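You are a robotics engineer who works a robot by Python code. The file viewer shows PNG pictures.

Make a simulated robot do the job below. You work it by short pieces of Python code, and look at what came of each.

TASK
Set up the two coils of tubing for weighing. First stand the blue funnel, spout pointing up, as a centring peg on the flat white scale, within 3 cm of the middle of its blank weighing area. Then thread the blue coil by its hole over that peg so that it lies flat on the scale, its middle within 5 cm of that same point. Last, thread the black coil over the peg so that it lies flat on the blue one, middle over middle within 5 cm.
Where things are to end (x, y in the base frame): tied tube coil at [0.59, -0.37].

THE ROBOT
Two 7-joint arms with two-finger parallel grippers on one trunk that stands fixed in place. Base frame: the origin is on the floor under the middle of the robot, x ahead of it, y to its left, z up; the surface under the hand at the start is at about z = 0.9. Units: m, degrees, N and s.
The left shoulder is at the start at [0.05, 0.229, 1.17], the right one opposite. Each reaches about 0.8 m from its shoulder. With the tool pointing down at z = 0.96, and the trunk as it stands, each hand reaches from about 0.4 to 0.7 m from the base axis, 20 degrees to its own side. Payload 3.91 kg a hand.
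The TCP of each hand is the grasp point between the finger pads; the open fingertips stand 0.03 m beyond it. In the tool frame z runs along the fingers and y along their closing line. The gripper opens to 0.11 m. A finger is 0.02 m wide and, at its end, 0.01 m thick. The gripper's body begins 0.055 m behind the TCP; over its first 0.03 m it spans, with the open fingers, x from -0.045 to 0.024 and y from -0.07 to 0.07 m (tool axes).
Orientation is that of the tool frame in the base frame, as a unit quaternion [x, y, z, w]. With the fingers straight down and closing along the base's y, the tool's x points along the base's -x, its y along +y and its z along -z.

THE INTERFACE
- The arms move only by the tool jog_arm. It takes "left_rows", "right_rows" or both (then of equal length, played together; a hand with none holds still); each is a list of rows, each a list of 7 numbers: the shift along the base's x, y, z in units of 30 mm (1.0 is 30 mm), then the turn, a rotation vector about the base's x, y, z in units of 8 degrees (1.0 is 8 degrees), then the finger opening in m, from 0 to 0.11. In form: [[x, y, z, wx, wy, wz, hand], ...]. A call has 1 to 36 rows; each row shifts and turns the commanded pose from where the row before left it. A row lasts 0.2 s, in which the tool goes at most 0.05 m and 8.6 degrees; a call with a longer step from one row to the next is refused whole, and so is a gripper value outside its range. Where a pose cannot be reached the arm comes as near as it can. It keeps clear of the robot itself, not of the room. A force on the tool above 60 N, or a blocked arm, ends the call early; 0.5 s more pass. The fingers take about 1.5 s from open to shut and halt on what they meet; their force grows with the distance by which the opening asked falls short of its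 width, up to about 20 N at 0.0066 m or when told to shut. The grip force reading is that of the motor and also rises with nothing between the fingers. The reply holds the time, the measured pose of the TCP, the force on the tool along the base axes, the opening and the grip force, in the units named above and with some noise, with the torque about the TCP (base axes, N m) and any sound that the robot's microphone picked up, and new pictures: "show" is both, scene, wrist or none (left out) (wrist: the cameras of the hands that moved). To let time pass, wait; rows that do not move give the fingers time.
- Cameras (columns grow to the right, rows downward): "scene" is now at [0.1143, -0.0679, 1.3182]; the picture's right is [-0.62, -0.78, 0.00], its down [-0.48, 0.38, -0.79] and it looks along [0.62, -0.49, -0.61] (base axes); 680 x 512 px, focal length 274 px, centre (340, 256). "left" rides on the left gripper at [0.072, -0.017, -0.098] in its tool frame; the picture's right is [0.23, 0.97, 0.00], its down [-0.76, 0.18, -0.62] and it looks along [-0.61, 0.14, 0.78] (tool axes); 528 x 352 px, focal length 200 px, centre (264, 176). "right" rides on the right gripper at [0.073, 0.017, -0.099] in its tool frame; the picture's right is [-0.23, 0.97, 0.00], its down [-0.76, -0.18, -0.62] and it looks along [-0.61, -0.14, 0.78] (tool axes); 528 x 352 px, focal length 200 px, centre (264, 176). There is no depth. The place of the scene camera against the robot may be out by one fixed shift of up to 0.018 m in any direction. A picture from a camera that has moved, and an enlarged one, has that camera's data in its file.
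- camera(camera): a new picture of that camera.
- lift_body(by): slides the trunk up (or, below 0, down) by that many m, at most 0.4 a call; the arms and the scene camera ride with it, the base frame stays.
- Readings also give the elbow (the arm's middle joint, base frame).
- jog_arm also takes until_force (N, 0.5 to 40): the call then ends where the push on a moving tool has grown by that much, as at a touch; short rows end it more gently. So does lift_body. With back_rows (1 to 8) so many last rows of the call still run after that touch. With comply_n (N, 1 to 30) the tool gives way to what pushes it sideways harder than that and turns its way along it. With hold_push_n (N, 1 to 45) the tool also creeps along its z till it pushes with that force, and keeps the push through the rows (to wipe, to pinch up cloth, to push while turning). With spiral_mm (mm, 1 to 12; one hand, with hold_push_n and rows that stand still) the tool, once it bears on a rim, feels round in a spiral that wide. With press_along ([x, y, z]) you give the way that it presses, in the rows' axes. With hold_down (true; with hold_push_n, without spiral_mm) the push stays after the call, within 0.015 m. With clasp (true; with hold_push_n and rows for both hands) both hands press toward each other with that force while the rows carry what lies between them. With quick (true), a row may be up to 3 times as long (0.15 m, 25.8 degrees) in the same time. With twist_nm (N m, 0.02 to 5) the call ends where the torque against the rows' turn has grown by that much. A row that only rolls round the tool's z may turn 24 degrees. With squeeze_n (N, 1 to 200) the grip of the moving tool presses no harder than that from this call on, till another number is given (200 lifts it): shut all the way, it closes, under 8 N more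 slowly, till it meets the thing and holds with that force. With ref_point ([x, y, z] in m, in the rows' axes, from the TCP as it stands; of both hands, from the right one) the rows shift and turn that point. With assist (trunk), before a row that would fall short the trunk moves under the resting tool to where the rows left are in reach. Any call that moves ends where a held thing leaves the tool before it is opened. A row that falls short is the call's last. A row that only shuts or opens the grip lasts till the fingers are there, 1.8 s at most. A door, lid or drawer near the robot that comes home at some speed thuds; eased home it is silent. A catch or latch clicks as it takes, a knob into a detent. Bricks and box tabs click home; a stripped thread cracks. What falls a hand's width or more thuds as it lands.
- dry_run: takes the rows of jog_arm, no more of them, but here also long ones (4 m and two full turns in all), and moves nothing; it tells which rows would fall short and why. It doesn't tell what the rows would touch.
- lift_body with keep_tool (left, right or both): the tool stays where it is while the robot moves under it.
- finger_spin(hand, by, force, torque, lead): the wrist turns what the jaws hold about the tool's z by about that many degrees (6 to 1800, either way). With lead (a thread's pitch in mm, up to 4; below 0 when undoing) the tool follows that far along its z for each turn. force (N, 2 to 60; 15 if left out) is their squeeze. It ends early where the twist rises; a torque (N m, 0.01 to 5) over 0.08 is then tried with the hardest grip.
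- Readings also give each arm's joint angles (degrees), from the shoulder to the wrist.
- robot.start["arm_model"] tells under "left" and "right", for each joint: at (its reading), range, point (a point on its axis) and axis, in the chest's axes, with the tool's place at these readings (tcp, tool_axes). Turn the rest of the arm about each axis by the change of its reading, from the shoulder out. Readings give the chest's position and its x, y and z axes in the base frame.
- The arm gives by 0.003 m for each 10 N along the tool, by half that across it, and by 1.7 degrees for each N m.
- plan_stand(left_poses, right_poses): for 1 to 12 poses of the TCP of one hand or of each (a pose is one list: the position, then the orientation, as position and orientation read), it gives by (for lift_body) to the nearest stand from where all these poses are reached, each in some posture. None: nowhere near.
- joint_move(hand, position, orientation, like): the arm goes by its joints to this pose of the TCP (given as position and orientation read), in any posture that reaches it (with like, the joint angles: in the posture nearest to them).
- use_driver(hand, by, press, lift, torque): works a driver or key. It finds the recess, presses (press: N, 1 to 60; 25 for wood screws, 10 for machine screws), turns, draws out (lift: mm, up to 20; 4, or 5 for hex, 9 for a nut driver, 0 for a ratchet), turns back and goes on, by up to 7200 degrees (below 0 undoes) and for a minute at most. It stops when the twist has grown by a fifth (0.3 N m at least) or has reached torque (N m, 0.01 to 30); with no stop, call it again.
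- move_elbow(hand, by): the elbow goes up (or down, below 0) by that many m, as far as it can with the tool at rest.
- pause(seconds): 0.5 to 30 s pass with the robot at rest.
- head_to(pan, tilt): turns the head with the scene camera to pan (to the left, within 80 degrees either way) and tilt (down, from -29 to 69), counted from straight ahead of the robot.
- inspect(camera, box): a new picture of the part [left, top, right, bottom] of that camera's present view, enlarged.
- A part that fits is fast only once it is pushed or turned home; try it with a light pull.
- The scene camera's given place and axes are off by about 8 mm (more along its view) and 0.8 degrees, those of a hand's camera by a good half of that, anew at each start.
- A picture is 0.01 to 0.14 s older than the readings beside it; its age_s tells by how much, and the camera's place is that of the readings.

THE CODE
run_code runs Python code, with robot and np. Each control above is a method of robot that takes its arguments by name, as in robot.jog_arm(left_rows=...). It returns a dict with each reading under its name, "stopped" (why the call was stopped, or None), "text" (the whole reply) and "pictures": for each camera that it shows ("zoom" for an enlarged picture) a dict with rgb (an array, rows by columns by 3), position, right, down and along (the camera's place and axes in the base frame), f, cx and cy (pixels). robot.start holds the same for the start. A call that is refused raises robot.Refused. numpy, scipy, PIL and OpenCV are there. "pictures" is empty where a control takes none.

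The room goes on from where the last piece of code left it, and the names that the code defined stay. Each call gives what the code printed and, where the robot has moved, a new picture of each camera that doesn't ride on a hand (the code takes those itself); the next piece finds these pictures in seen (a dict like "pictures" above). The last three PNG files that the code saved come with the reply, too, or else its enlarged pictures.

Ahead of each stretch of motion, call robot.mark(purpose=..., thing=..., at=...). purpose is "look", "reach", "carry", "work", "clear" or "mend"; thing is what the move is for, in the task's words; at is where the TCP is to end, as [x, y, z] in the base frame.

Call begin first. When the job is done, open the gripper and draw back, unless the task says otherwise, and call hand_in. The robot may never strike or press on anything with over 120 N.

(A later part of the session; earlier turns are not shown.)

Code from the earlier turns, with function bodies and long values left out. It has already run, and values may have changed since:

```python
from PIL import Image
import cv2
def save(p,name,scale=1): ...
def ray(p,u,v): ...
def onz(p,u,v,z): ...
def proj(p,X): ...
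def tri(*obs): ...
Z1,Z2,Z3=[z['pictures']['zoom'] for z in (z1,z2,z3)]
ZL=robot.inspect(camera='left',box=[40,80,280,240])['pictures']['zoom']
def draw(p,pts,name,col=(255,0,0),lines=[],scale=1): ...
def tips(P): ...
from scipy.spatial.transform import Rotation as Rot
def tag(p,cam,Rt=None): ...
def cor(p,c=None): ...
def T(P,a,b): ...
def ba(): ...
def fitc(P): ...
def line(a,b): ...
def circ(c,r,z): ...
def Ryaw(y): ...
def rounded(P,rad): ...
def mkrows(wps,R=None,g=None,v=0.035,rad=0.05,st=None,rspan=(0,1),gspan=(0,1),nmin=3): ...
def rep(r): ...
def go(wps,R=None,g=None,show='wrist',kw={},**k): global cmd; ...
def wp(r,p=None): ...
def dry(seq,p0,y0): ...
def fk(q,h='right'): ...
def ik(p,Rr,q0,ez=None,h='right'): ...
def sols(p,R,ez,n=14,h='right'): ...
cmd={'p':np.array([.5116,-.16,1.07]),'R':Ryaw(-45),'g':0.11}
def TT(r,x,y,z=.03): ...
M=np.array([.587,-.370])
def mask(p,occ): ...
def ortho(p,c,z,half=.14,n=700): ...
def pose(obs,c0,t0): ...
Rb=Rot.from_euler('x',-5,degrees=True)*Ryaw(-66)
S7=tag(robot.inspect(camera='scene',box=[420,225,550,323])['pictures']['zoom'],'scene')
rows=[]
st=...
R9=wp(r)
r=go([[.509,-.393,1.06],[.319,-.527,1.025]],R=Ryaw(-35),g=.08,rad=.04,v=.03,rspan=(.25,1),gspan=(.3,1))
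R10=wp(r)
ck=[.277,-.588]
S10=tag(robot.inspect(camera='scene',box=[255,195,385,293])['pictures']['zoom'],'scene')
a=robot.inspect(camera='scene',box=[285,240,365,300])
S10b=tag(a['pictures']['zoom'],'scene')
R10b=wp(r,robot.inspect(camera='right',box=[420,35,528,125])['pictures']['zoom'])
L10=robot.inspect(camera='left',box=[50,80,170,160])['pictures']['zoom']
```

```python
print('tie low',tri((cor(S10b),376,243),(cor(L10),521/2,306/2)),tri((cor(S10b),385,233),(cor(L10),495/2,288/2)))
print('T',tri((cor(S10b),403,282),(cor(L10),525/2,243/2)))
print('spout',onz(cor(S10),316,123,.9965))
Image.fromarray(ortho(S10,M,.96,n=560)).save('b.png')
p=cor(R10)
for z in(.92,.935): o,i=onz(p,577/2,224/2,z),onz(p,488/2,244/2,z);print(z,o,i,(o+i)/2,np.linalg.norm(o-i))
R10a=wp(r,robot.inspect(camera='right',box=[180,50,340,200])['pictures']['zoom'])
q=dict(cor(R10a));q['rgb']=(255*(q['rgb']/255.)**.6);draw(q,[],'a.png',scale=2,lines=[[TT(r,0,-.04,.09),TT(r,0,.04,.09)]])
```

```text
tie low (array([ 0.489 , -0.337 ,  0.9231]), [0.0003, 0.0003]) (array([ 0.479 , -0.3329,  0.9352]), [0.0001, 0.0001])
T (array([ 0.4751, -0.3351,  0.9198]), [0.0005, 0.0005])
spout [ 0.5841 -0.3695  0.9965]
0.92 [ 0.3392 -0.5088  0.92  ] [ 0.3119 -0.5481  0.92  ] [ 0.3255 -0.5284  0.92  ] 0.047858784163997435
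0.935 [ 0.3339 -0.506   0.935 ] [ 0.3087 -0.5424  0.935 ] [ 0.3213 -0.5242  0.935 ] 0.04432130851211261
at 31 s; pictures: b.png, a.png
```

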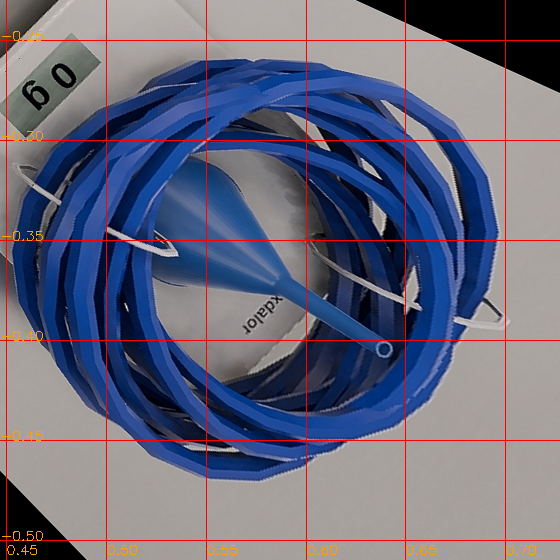

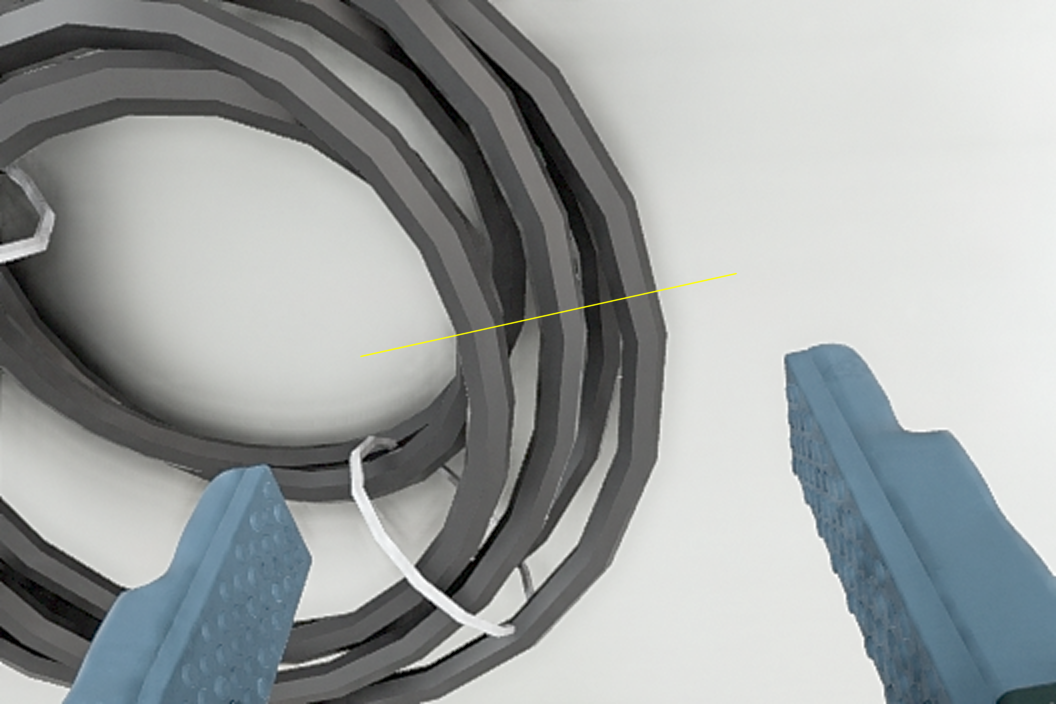

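```python
robot.mark(purpose='reach',thing='black coil',at=[.321,-.525,.94])
r=go([[.321,-.525,.94]],v=.02,show='none')
if not r['stopped'] and abs(r['right_force'][2])<3:
    R11o=wp(r,robot.camera(camera='right')['pictures']['right'])
    r=robot.jog_arm(right_rows=[[0,0,0,0,0,0,0.0]],show='wrist');rep(r);cmd['g']=0.0
    r11=r;R11=wp(r);save(R11o,'a.png',2);save(R11,'b.png',2)
save(robot.inspect(camera='scene',box=[400,210,560,330])['pictures']['zoom'],'c.png')
```

```text
{'stopped': None, 'time_s': 32.5, 'right_position': [0.3217, -0.5247, 0.939], 'right_orientation': [0.3, 0.954, 0.001, 0.0], 'right_force': [-0.2, 0.2, 0.1], 'right_ft_torque': [0.0, 0.02, -0.02], 'right_finger_gap': 0.0801, 'right_grasp_force': 0.0, 'right_joint angles': [89.0, 98.8, -95.5, 105.0, -91.4, 83.7, -138.8], 'right_elbow': [0.024, -0.5361, 1.1635], "right joints allow a turn about the tool's z of": [310.0, -30.0], 'chest position': [-0.0002, -0.0001, 1.1652]}
{'stopped': None, 'time_s': 33.6, 'right_position': [0.3219, -0.5242, 0.939], 'right_orientation': [0.3, 0.954, 0.001, 0.0], 'right_force': [-1.1, -0.3, -0.4], 'right_mean force': [-0.08, -0.13, 0.35], 'right_ft_torque': [0.02, 0.0, -0.02], 'right_finger_gap': 0.0633, 'right_grasp_force': 19.8, 'right_joint angles': [89.0, 98.7, -95.4, 105.1, -91.4, 83.7, -138.6], 'right_elbow': [0.0247, -0.5386, 1.1631], "right joints allow a turn about the tool's z of": [310.0, -30.0], 'chest position': [-0.0002, -0.0001, 1.1652]}
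at 34 s; pictures: scene, a.png, b.png, c.png
```

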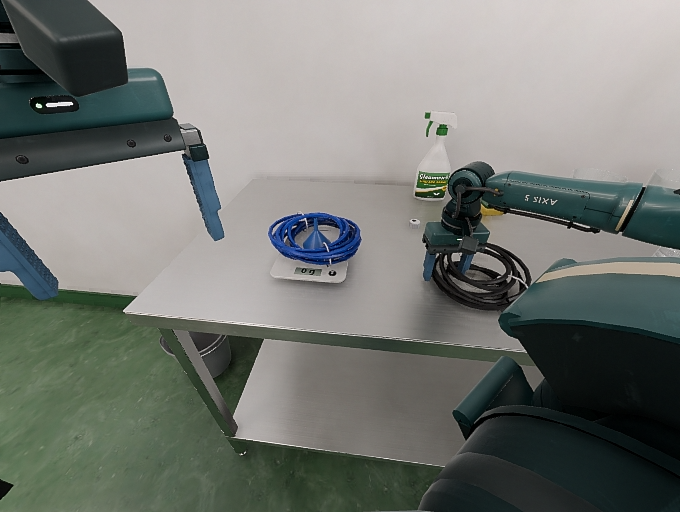

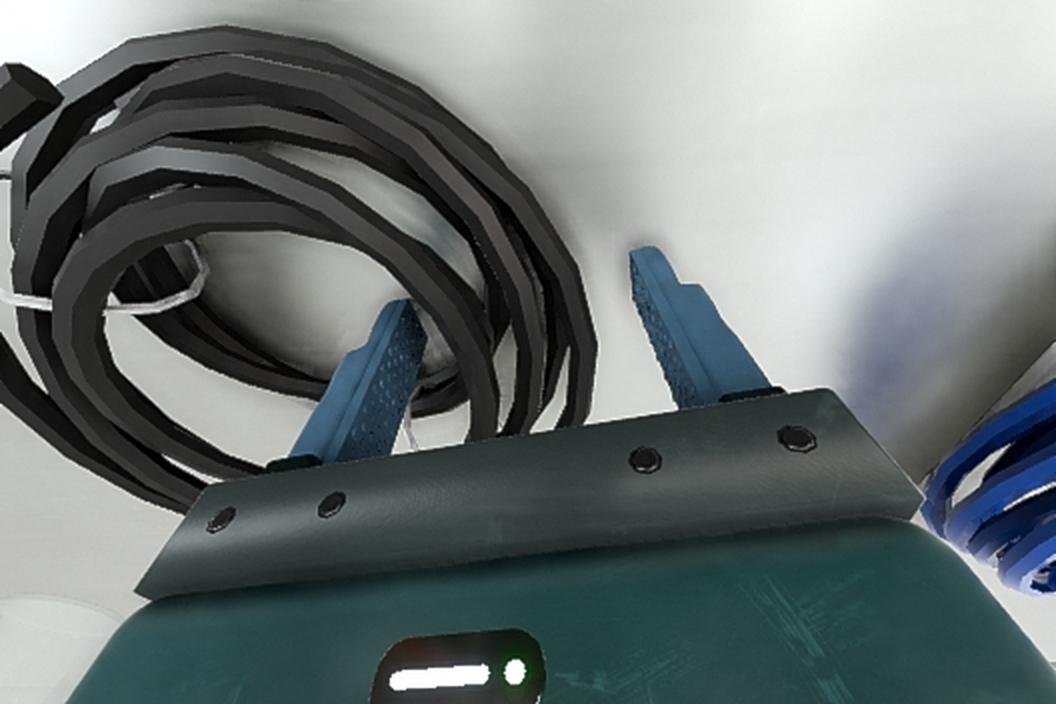

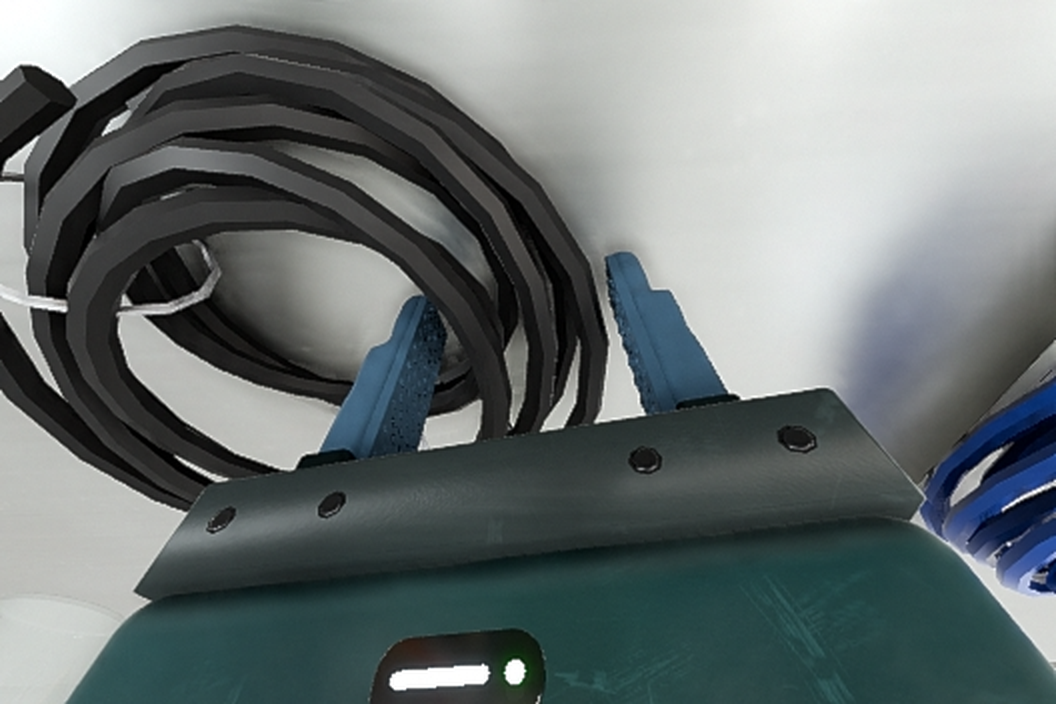

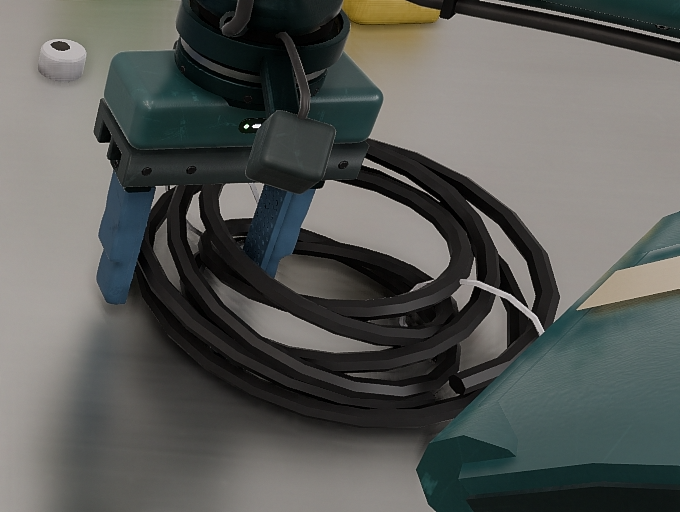

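```python
w=[[.321,-.525,1.03],[.41,-.44,1.08]]
t=robot.dry_run(right_rows=mkrows(w,R=Ryaw(-28),v=.022)[0])['text'];print(t)
if t.startswith('every'):
    robot.mark(purpose='carry',thing='black coil',at=[.606,-.298,1.015])
    r=go(w,R=Ryaw(-28),v=.022,rspan=(.3,1))
    r12=r;R12=wp(r);save(R12,'a.png',2)
    S12=tag(robot.inspect(camera='scene',box=[350,160,500,273])['pictures']['zoom'],'scene');save(S12,'b.png',2)
```

```text
every row is in reach
{'stopped': None, 'time_s': 36.7, 'right_position': [0.4091, -0.4395, 1.079], 'right_orientation': [0.243, 0.97, 0.0, 0.0], 'right_force': [0.1, -0.2, -0.9], 'right_ft_torque': [0.13, -0.08, 0.01], 'right_finger_gap': 0.0633, 'right_grasp_force': 19.7, 'right_joint angles': [101.3, 77.3, -84.0, 98.2, -85.1, 106.4, -130.2], 'right_elbow': [0.1354, -0.527, 1.1827], "right joints allow a turn about the tool's z of": [300.0, -40.0], 'chest position': [-0.0002, -0.0002, 1.1649]}
at 37 s; pictures: scene, a.png, b.png
```

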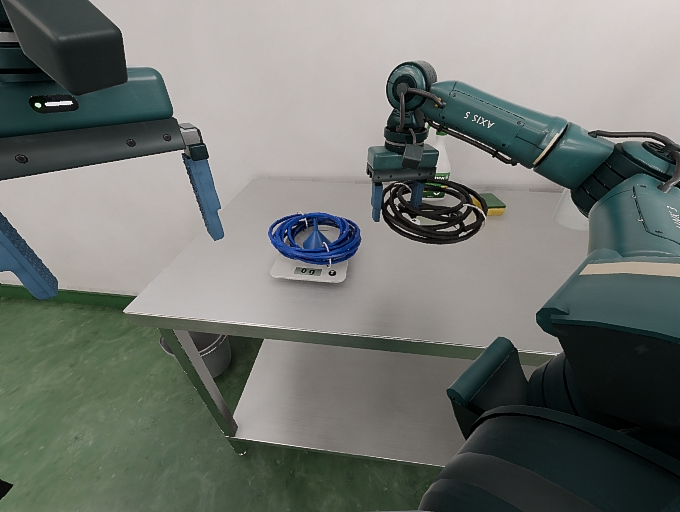

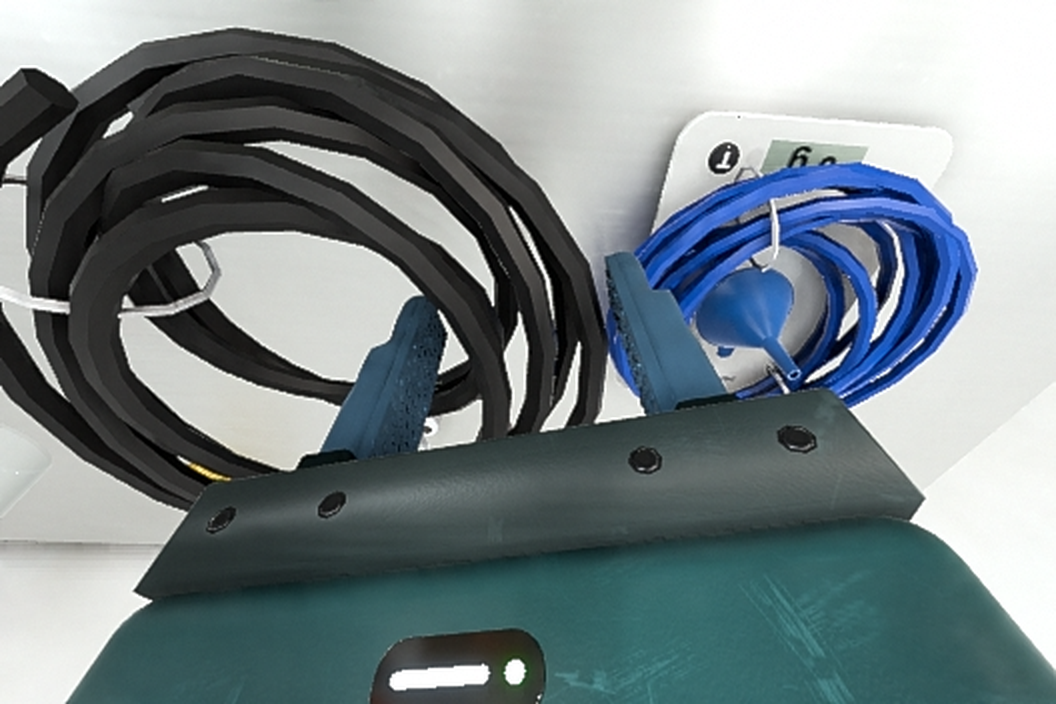

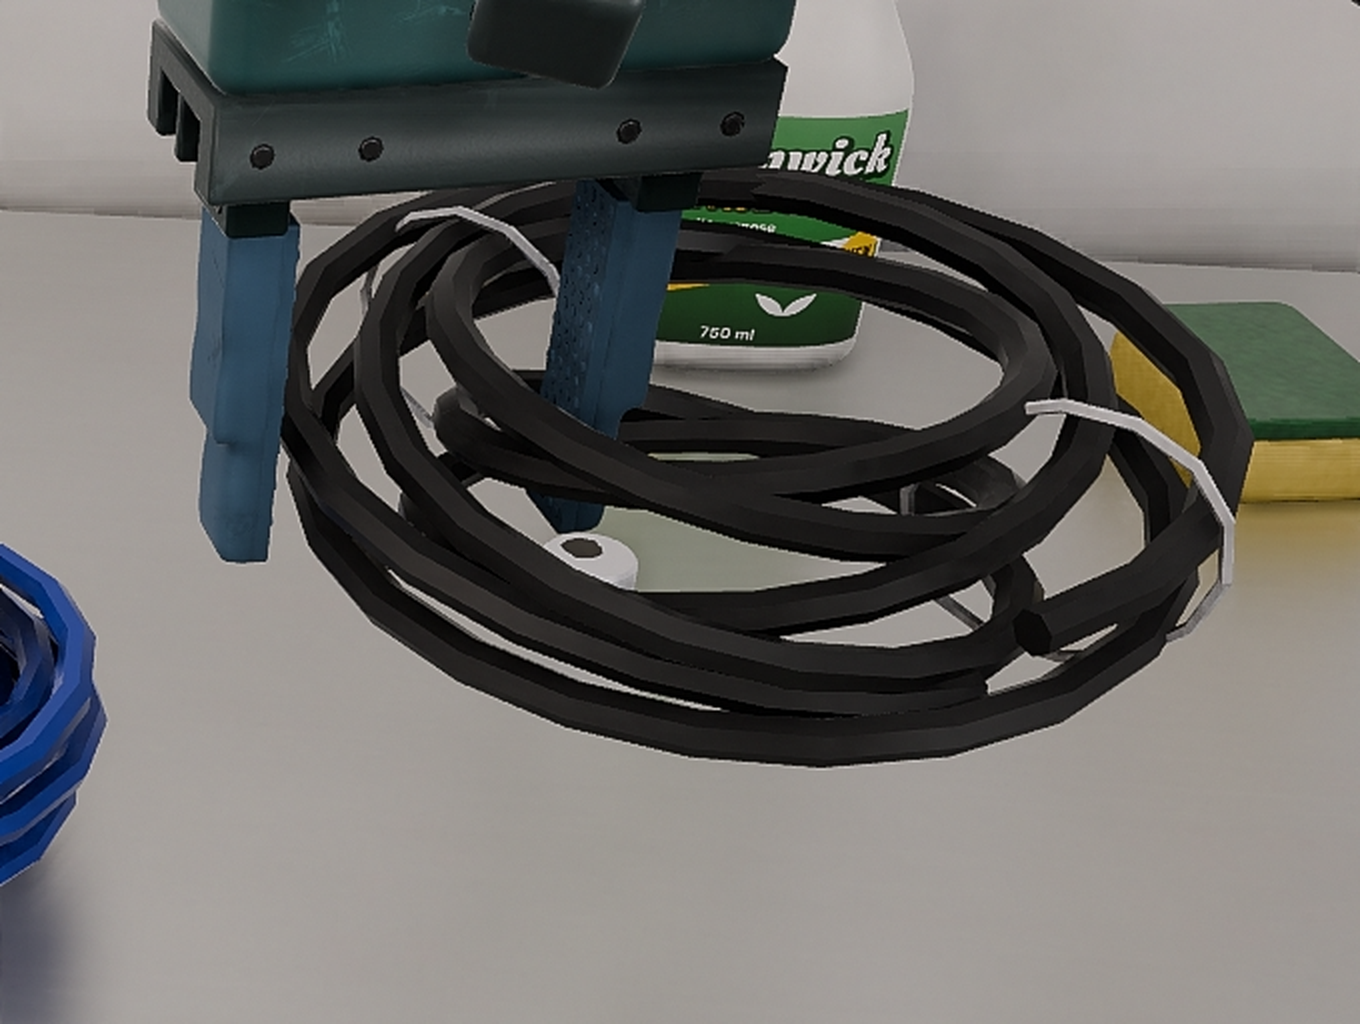

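```python
R12a=wp(r,robot.inspect(camera='right',box=[290,50,515,215])['pictures']['zoom'])
L12=tag(robot.inspect(camera='left',box=[20,85,200,205])['pictures']['zoom'],'left')
print('spout',tri((cor(S10),316,123),(cor(R12),793/2,374/2)))
Image.fromarray(np.hstack([ortho(p,M,.968,n=560) for p in(R12a,S10,L12)])).save('c.png')
Image.fromarray(np.hstack([ortho(p,ck,.908,n=560) for p in(R10,R11o,S7)])).save('b.png')
```

```text
spout (array([ 0.5861, -0.3715,  0.9935]), [0.0014, 0.0014])
at 37 s; pictures: c.png, b.png
```

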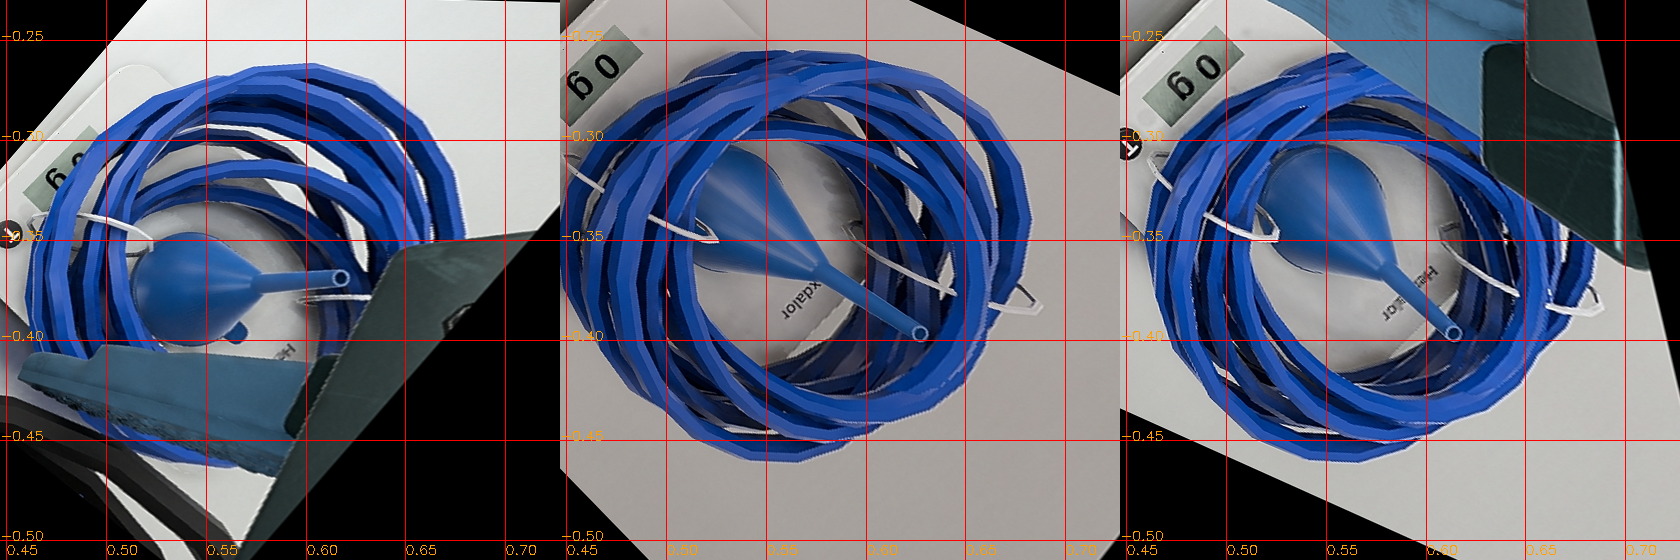

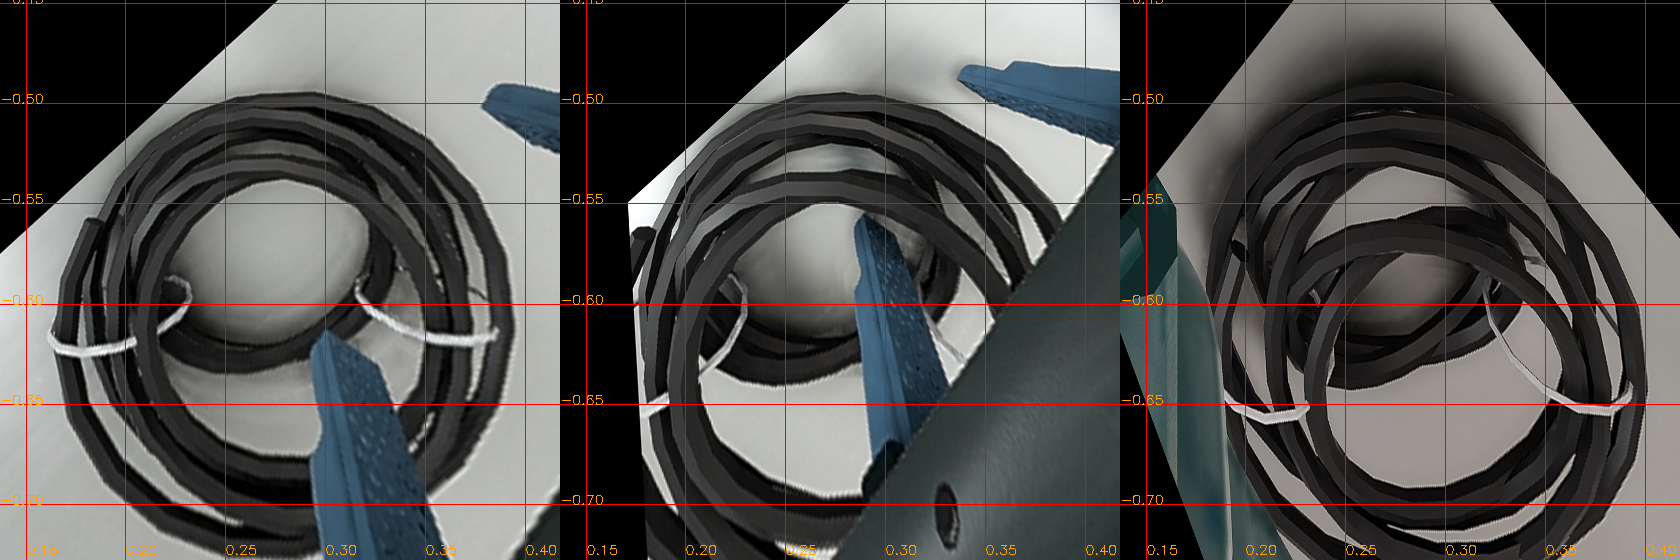

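```python
w=[[.609,-.304,1.075],[.609,-.304,1.034]]
t=robot.dry_run(right_rows=mkrows(w,R=Ryaw(-15),v=.025,rad=.018)[0])['text'];print(t)
if t.startswith('every'):
    robot.mark(purpose='carry',thing='black coil',at=[.609,-.304,1.01])
    r=go(w,R=Ryaw(-15),v=.025,rad=.018,rspan=(0,.8))
    r13=r;R13=wp(r);save(R13,'a.png',2)
    S13=tag(robot.inspect(camera='scene',box=[240,170,400,290])['pictures']['zoom'],'scene');save(S13,'b.png')
```

```text
every row is in reach
{'stopped': None, 'time_s': 40.0, 'right_position': [0.6086, -0.3046, 1.0343], 'right_orientation': [0.132, 0.991, 0.001, -0.001], 'right_force': [1.4, -0.5, -2.1], 'right_ft_torque': [0.13, -0.03, 0.0], 'right_finger_gap': 0.0633, 'right_grasp_force': 19.1, 'right_joint angles': [94.1, 33.0, -85.4, 51.6, -91.4, 97.5, -146.2], 'right_elbow': [0.3201, -0.3823, 1.1863], "right joints allow a turn about the tool's z of": [320.0, -20.0], 'chest position': [0.0, -0.0002, 1.1649]}
at 40 s; pictures: scene, a.png, b.png
```

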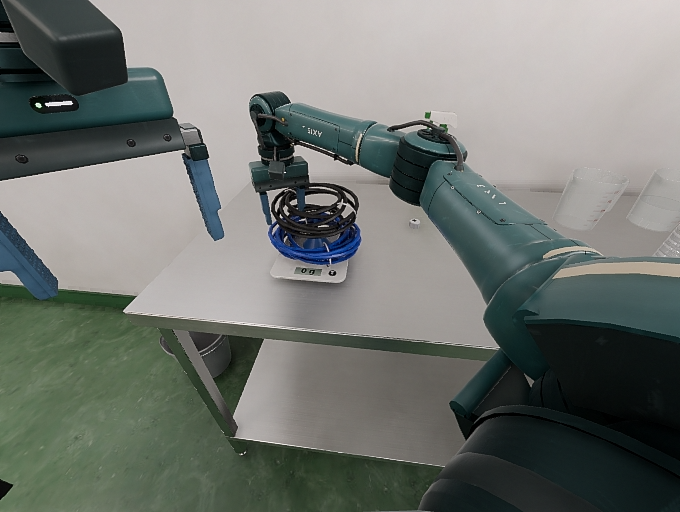

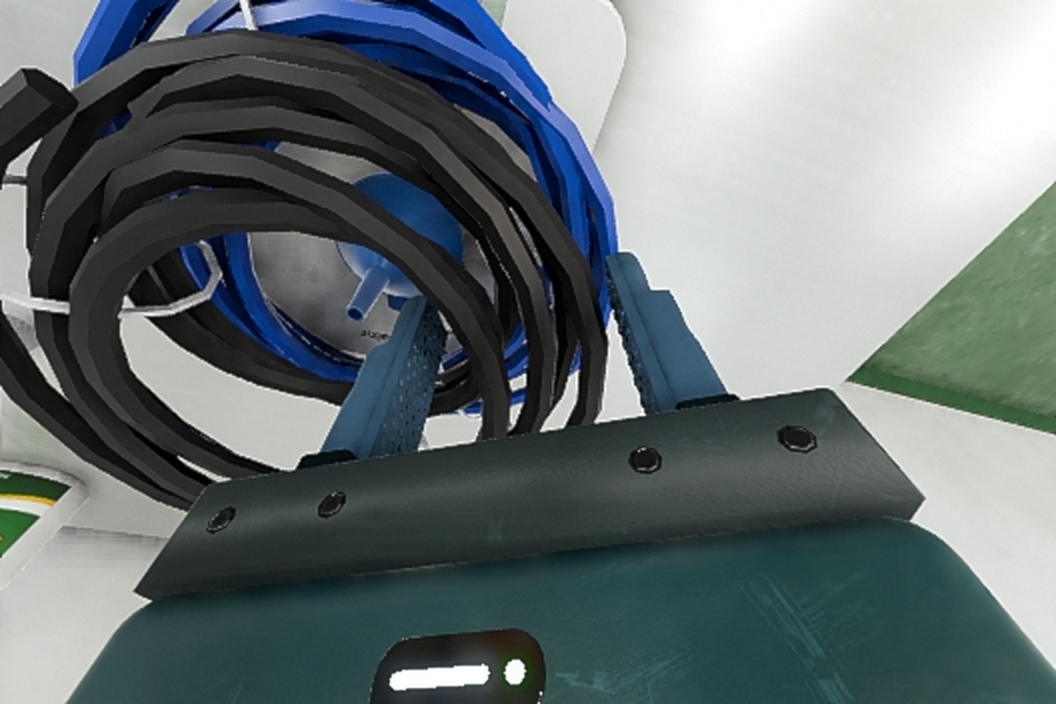

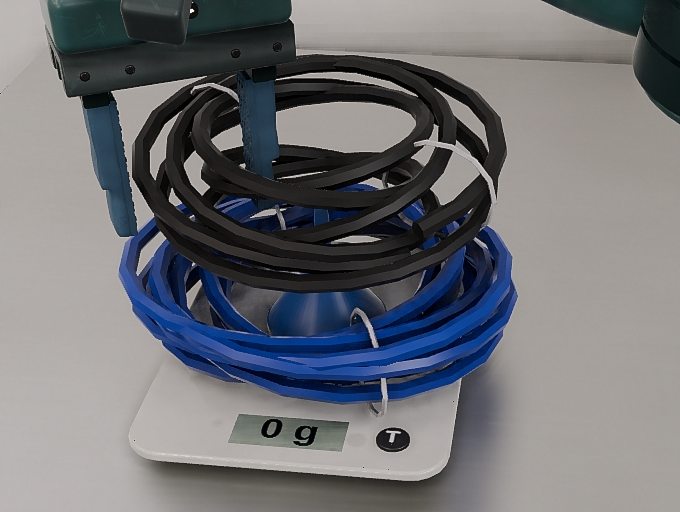

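```python
robot.mark(purpose='carry',thing='black coil',at=[.609,-.304,1.01])
r=robot.jog_arm(right_rows=[[0,0,-d/30,0,0,0,0.0] for d in (4,4,3,3,2,2,2,2,2,2,2,2,2,2,2)],until_force=2.2,show='wrist');rep(r)
r14=r;R14=wp(r);save(R14,'a.png',2)
S14=tag(robot.inspect(camera='scene',box=[240,170,400,290])['pictures']['zoom'],'scene');save(S14,'b.png')
```

```text
{'stopped': "stopped in row 10 (right hand): the force on the tool changed by as much as was asked; the commanded pose now lies on the row's line, as far along as the tool got", 'time_s': 42.5, 'right_position': [0.608, -0.3023, 1.0131], 'right_orientation': [0.132, 0.991, 0.0, -0.002], 'right_force': [0.1, 0.1, -0.9], 'right_ft_torque': [0.07, 0.05, 0.02], 'right_finger_gap': 0.0633, 'right_grasp_force': 19.2, 'right_joint angles': [92.0, 33.3, -85.7, 52.2, -91.8, 95.5, -145.8], 'right_elbow': [0.32, -0.3827, 1.1755], "right joints allow a turn about the tool's z of": [310.0, -20.0], 'chest position': [-0.0001, -0.0001, 1.1648]}
at 42 s; pictures: scene, a.png, b.png
```

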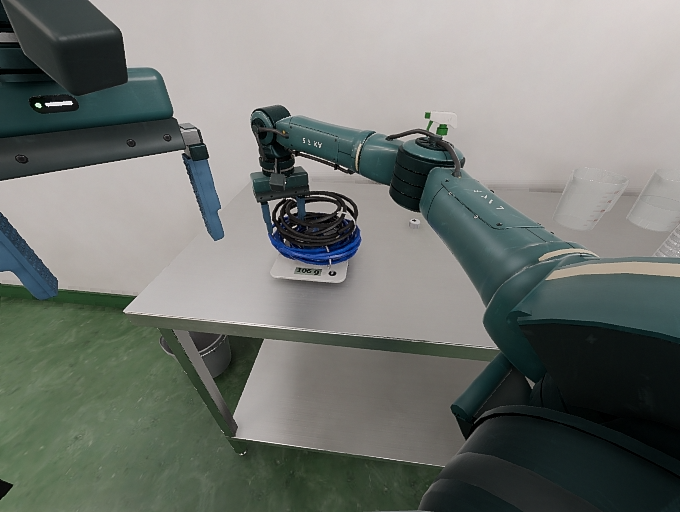

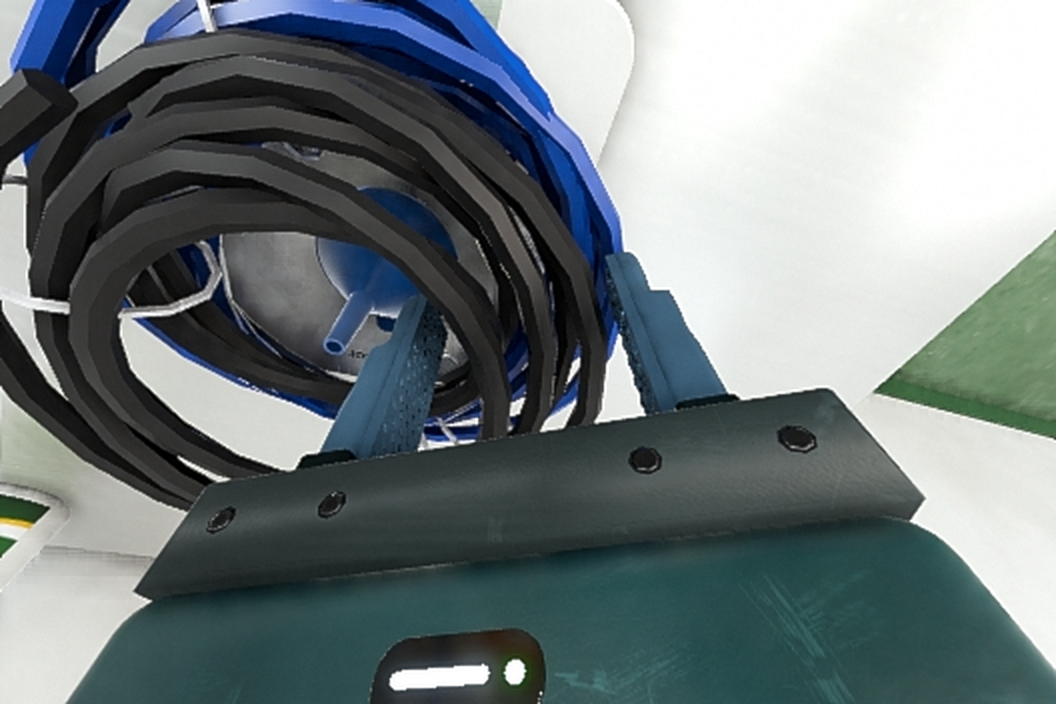

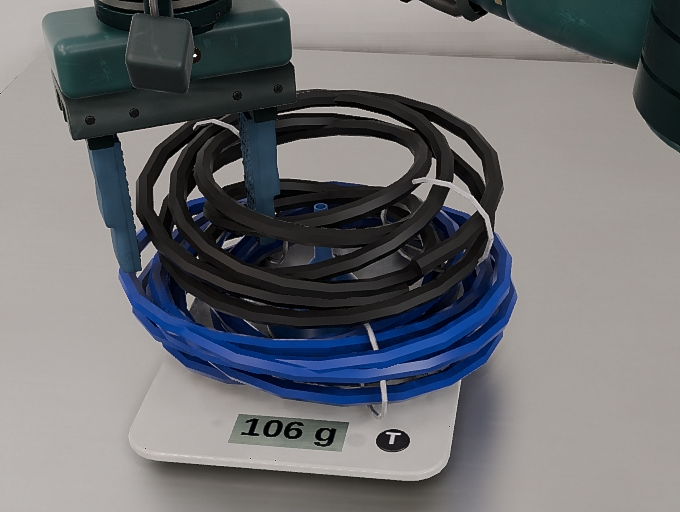

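```python
r=robot.pause(seconds=0.5);print(r['right_force'],r.get('right_mean force'),r['right_ft_torque'])
Sn=tag(robot.inspect(camera='scene',box=[265,215,378,300])['pictures']['zoom'],'scene')
Ln=tag(robot.inspect(camera='left',box=[50,80,170,160])['pictures']['zoom'],'left')
def ortho0(p,c,z,half,n=450):
    xs=np.linspace(-half,half,n);A_,B_=np.meshgrid(xs,xs)
    X=c[0]-.7071*A_-.7071*B_;Y=c[1]-.7071*A_+.7071*B_
    uv=proj(cor(p),np.stack([X,Y,np.full_like(X,z)],-1)).astype('float32')
    return cv2.remap(p['rgb'].astype('uint8'),uv[...,0]-.5,uv[...,1]-.5,cv2.INTER_CUBIC)
cT=[.487,-.328]
Image.fromarray(np.vstack([np.hstack([ortho0(p,cT,.9185,.035) for p in(Z2,S10b,Sn)]),np.hstack([ortho0(p,cT,.9185,.035) for p in(ZL,L10,Ln)])])).save('a.png')
save(Sn,'b.png')
```

```text
[-0.2, 0.4, -0.7] [0.07, -0.09, -0.96] [0.1, 0.07, 0.01]
at 43 s; pictures: scene, a.png, b.png
```

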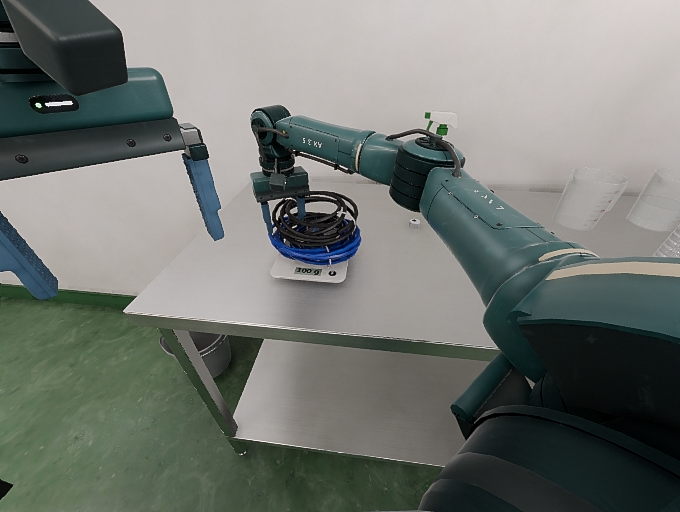

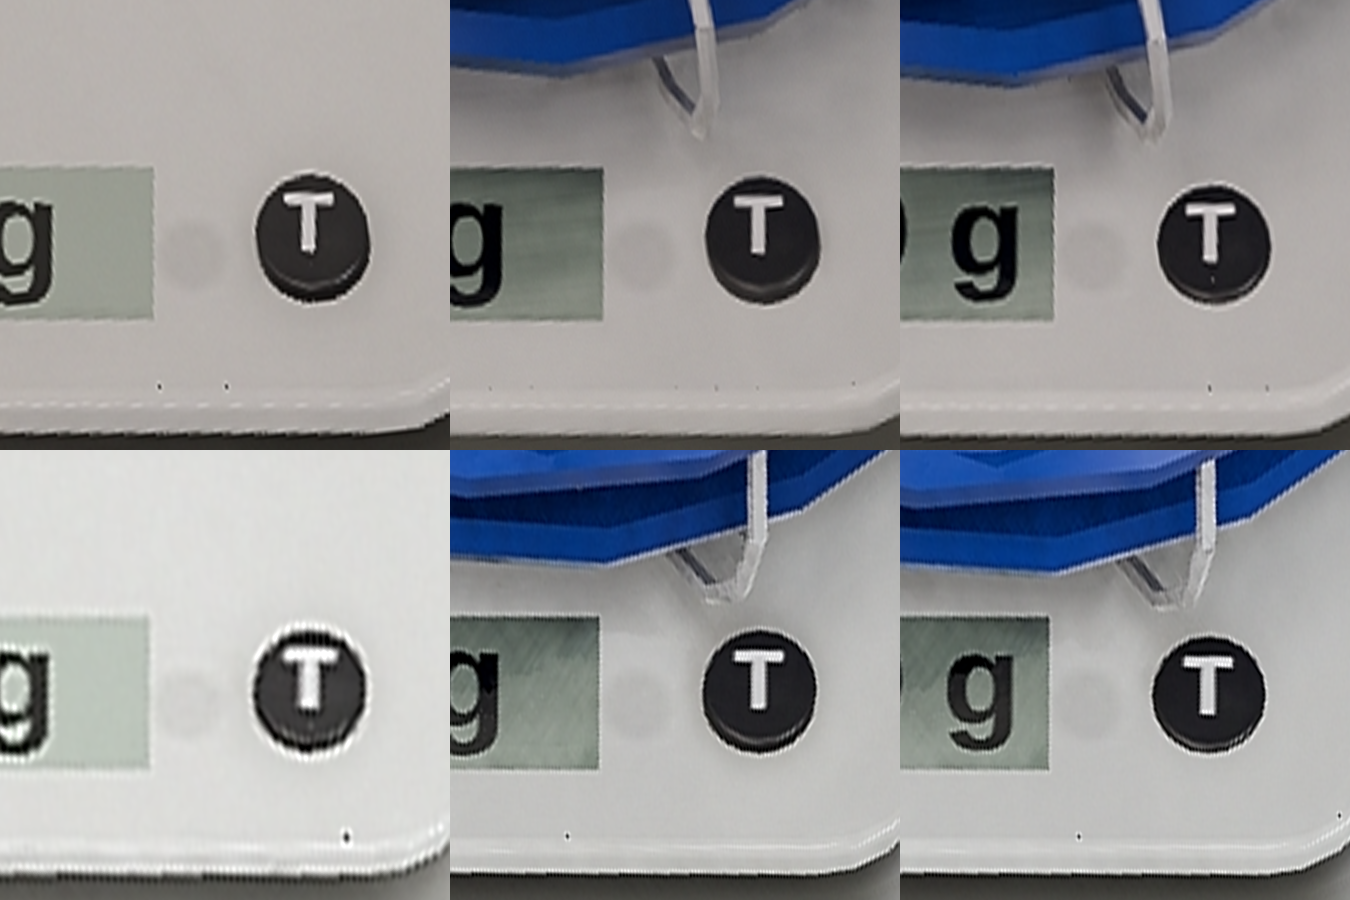

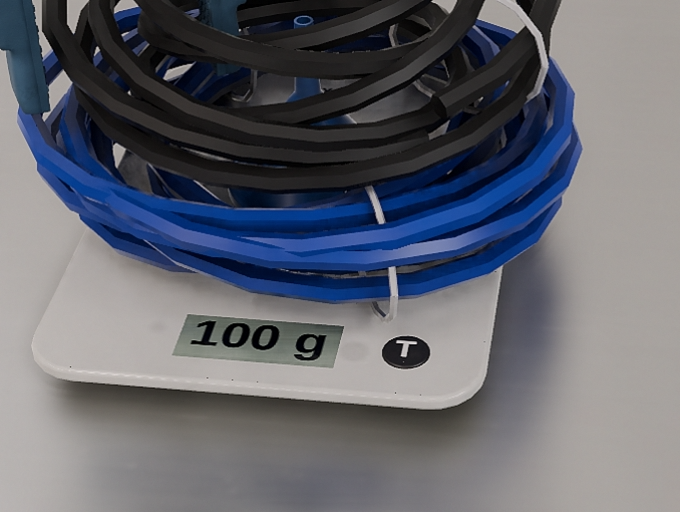

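```python
robot.mark(purpose='clear',thing='black coil',at=[.608,-.303,1.085])
r=robot.jog_arm(right_rows=[[0,0,0,0,0,0,0.076]],show='wrist');rep(r)
cmd={'p':np.array([.609,-.304,1.013]),'R':Ryaw(-15),'g':.076}
r15=r;R15=wp(r);save(R15,'a.png',2)
S15=tag(robot.inspect(camera='scene',box=[240,170,400,290])['pictures']['zoom'],'scene');save(S15,'b.png',2)
Image.fromarray(np.hstack([ortho(R9,M,.925,n=600),ortho(L12,M,.948,n=600)])).save('c.png')
```

```text
{'stopped': None, 'time_s': 43.5, 'right_position': [0.6076, -0.3035, 1.0106], 'right_orientation': [0.133, 0.991, 0.001, 0.0], 'right_force': [-0.4, 0.4, 0.4], 'right_mean force': [0.25, 0.07, -0.35], 'right_ft_torque': [0.03, -0.03, -0.02], 'right_finger_gap': 0.0763, 'right_grasp_force': 0.0, 'right_joint angles': [91.9, 33.5, -85.7, 52.7, -91.9, 95.3, -145.6], 'right_elbow': [0.3206, -0.3834, 1.1727], "right joints allow a turn about the tool's z of": [310.0, -20.0], 'chest position': [-0.0002, -0.0001, 1.1649]}
at 44 s; pictures: scene, a.png, b.png, c.png
```

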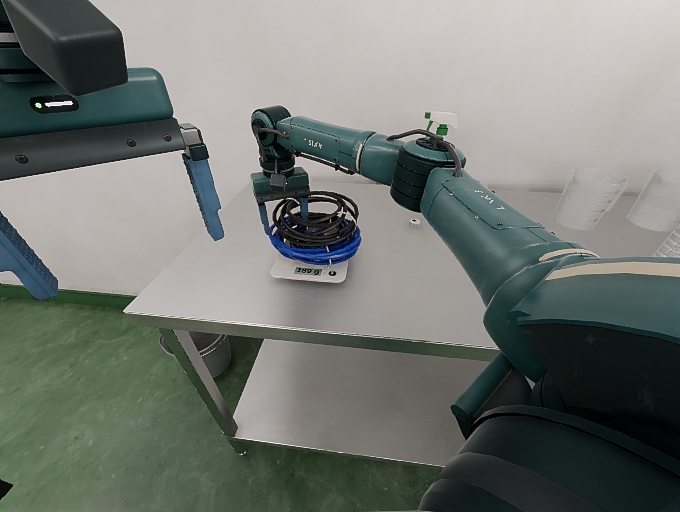

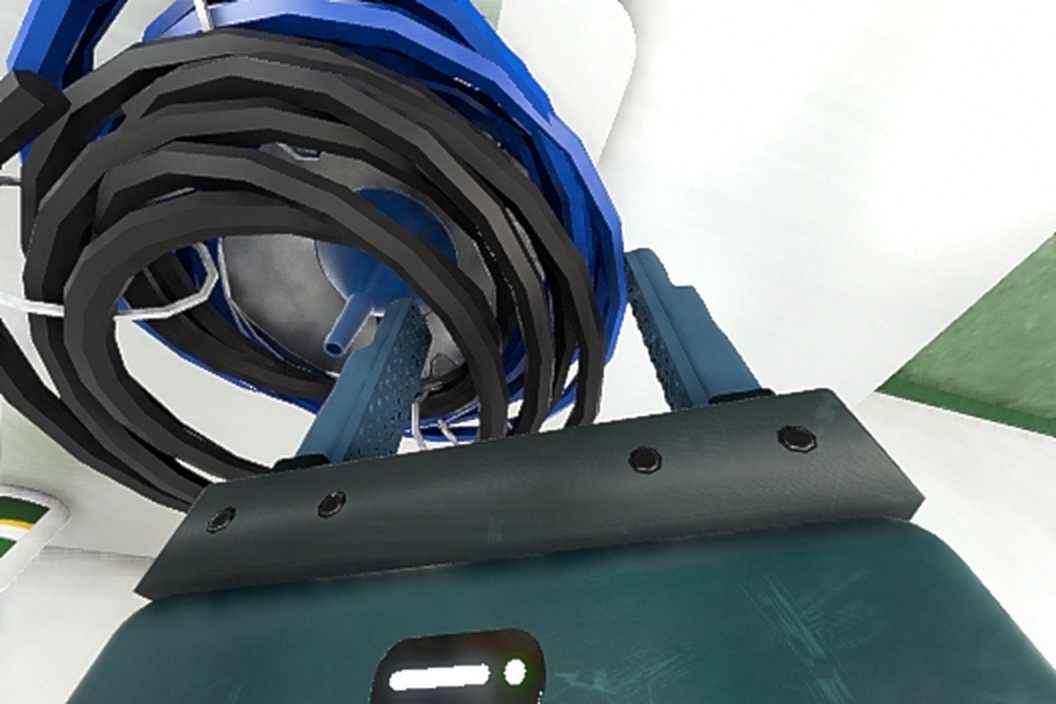

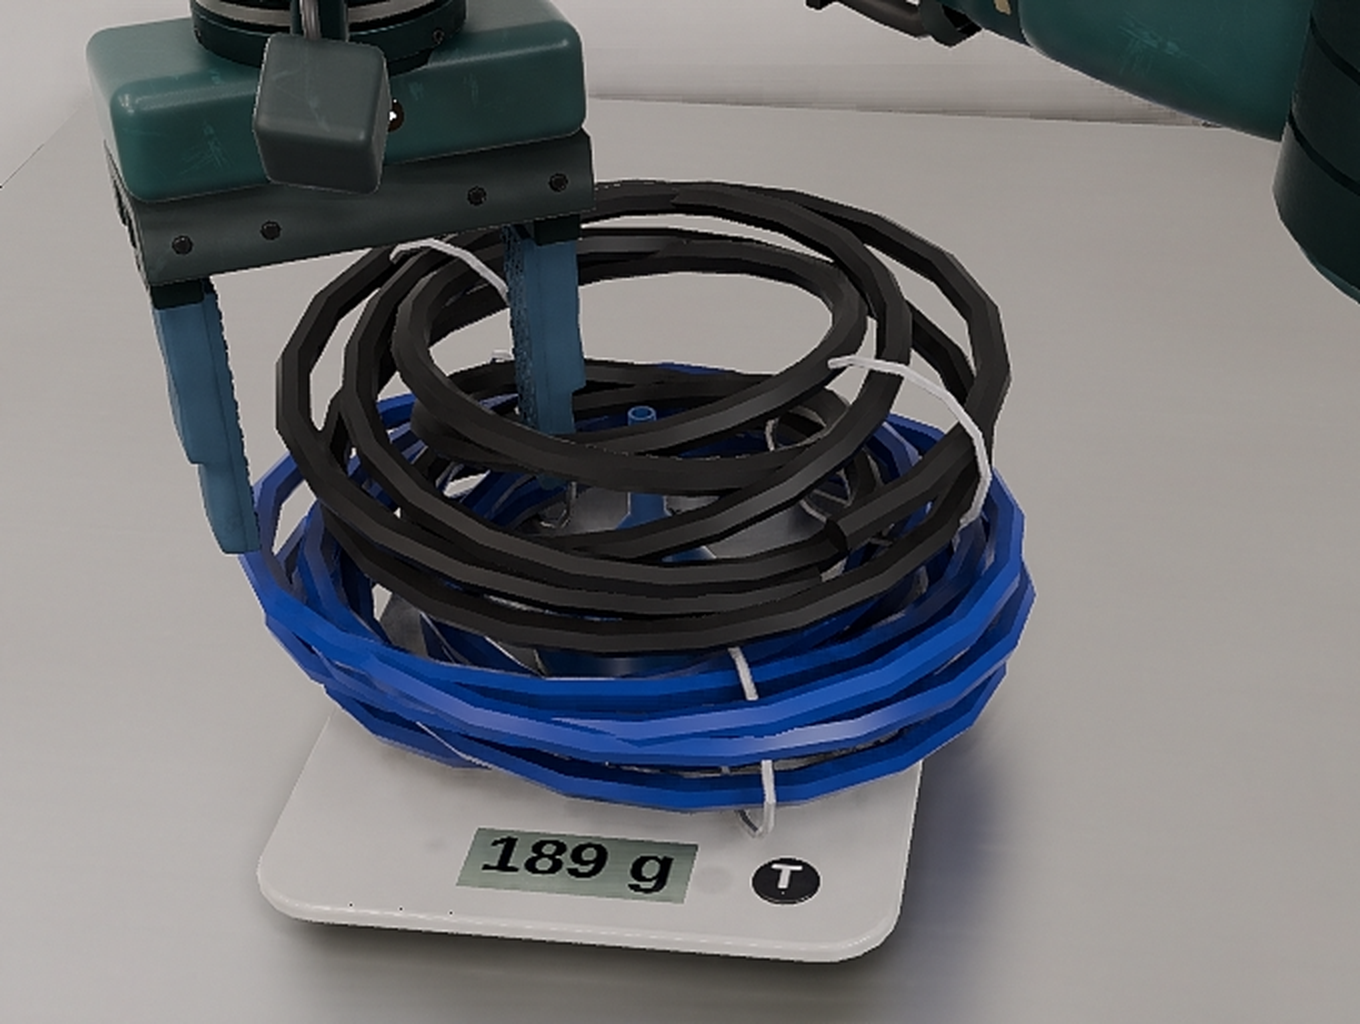

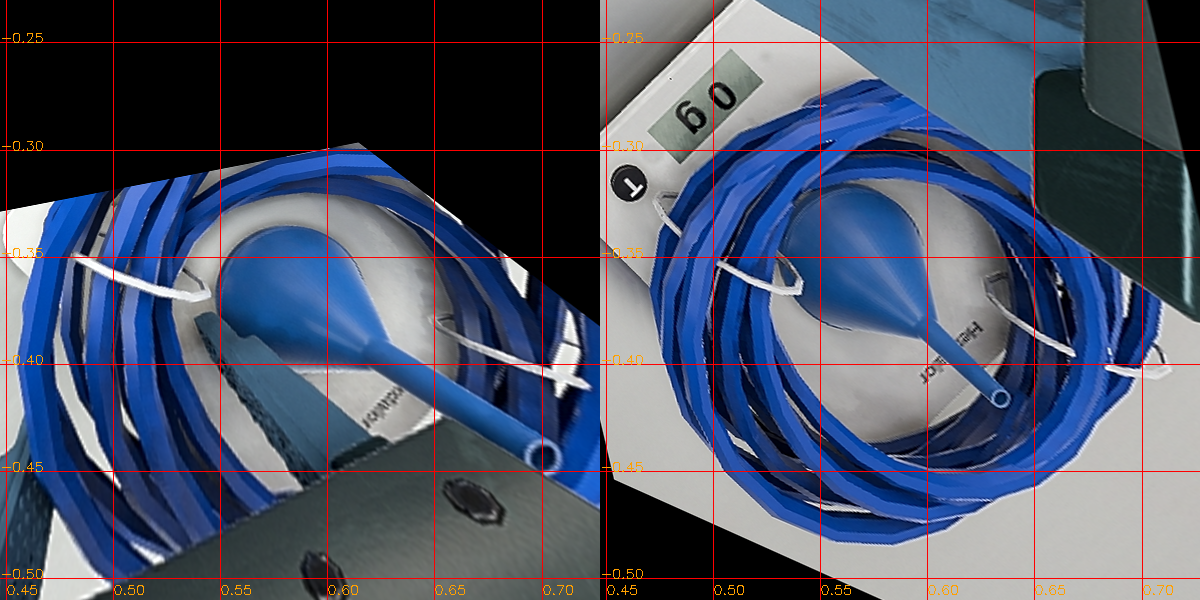

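```python
Sm=tag(robot.inspect(camera='scene',box=[265,215,378,300])['pictures']['zoom'],'scene')
Image.fromarray(np.hstack([ortho0(p,cT,.9185,.035) for p in(Z2,S10b,Sm)])).save('a.png')
Rp=Rot.from_euler('z',-15,degrees=True)*Rot.from_euler('y',-32,degrees=True)*Ryaw(0);print(Rp.apply([0,0,1]))
wpush=[[.609,-.304,1.1],[.425,-.365,1.085],[.425,-.365,.968]]
kwp=dict(R=Rp,g=.014,v=.032,rad=.03,rspan=(.25,.9),gspan=(.25,.85))
rows,st=mkrows(wpush,**kwp)
print(len(rows),robot.dry_run(right_rows=rows+[[1.5,0,0,0,0,0,.014],[-2,0,3,0,0,0,.1]])['text'])
print(ik(np.array(wpush[-1]),Rp,np.array(r['right_joint angles']),1.15))
```

```text
[ 0.5119 -0.1372 -0.848 ]
15 every row is in reach
(array([  59.3858,   83.6313,  -66.6946,  128.6954, -125.8609,   71.3446,
       -114.6764]), np.float64(0.0009470726243563023))
at 44 s; pictures: scene, a.png
```

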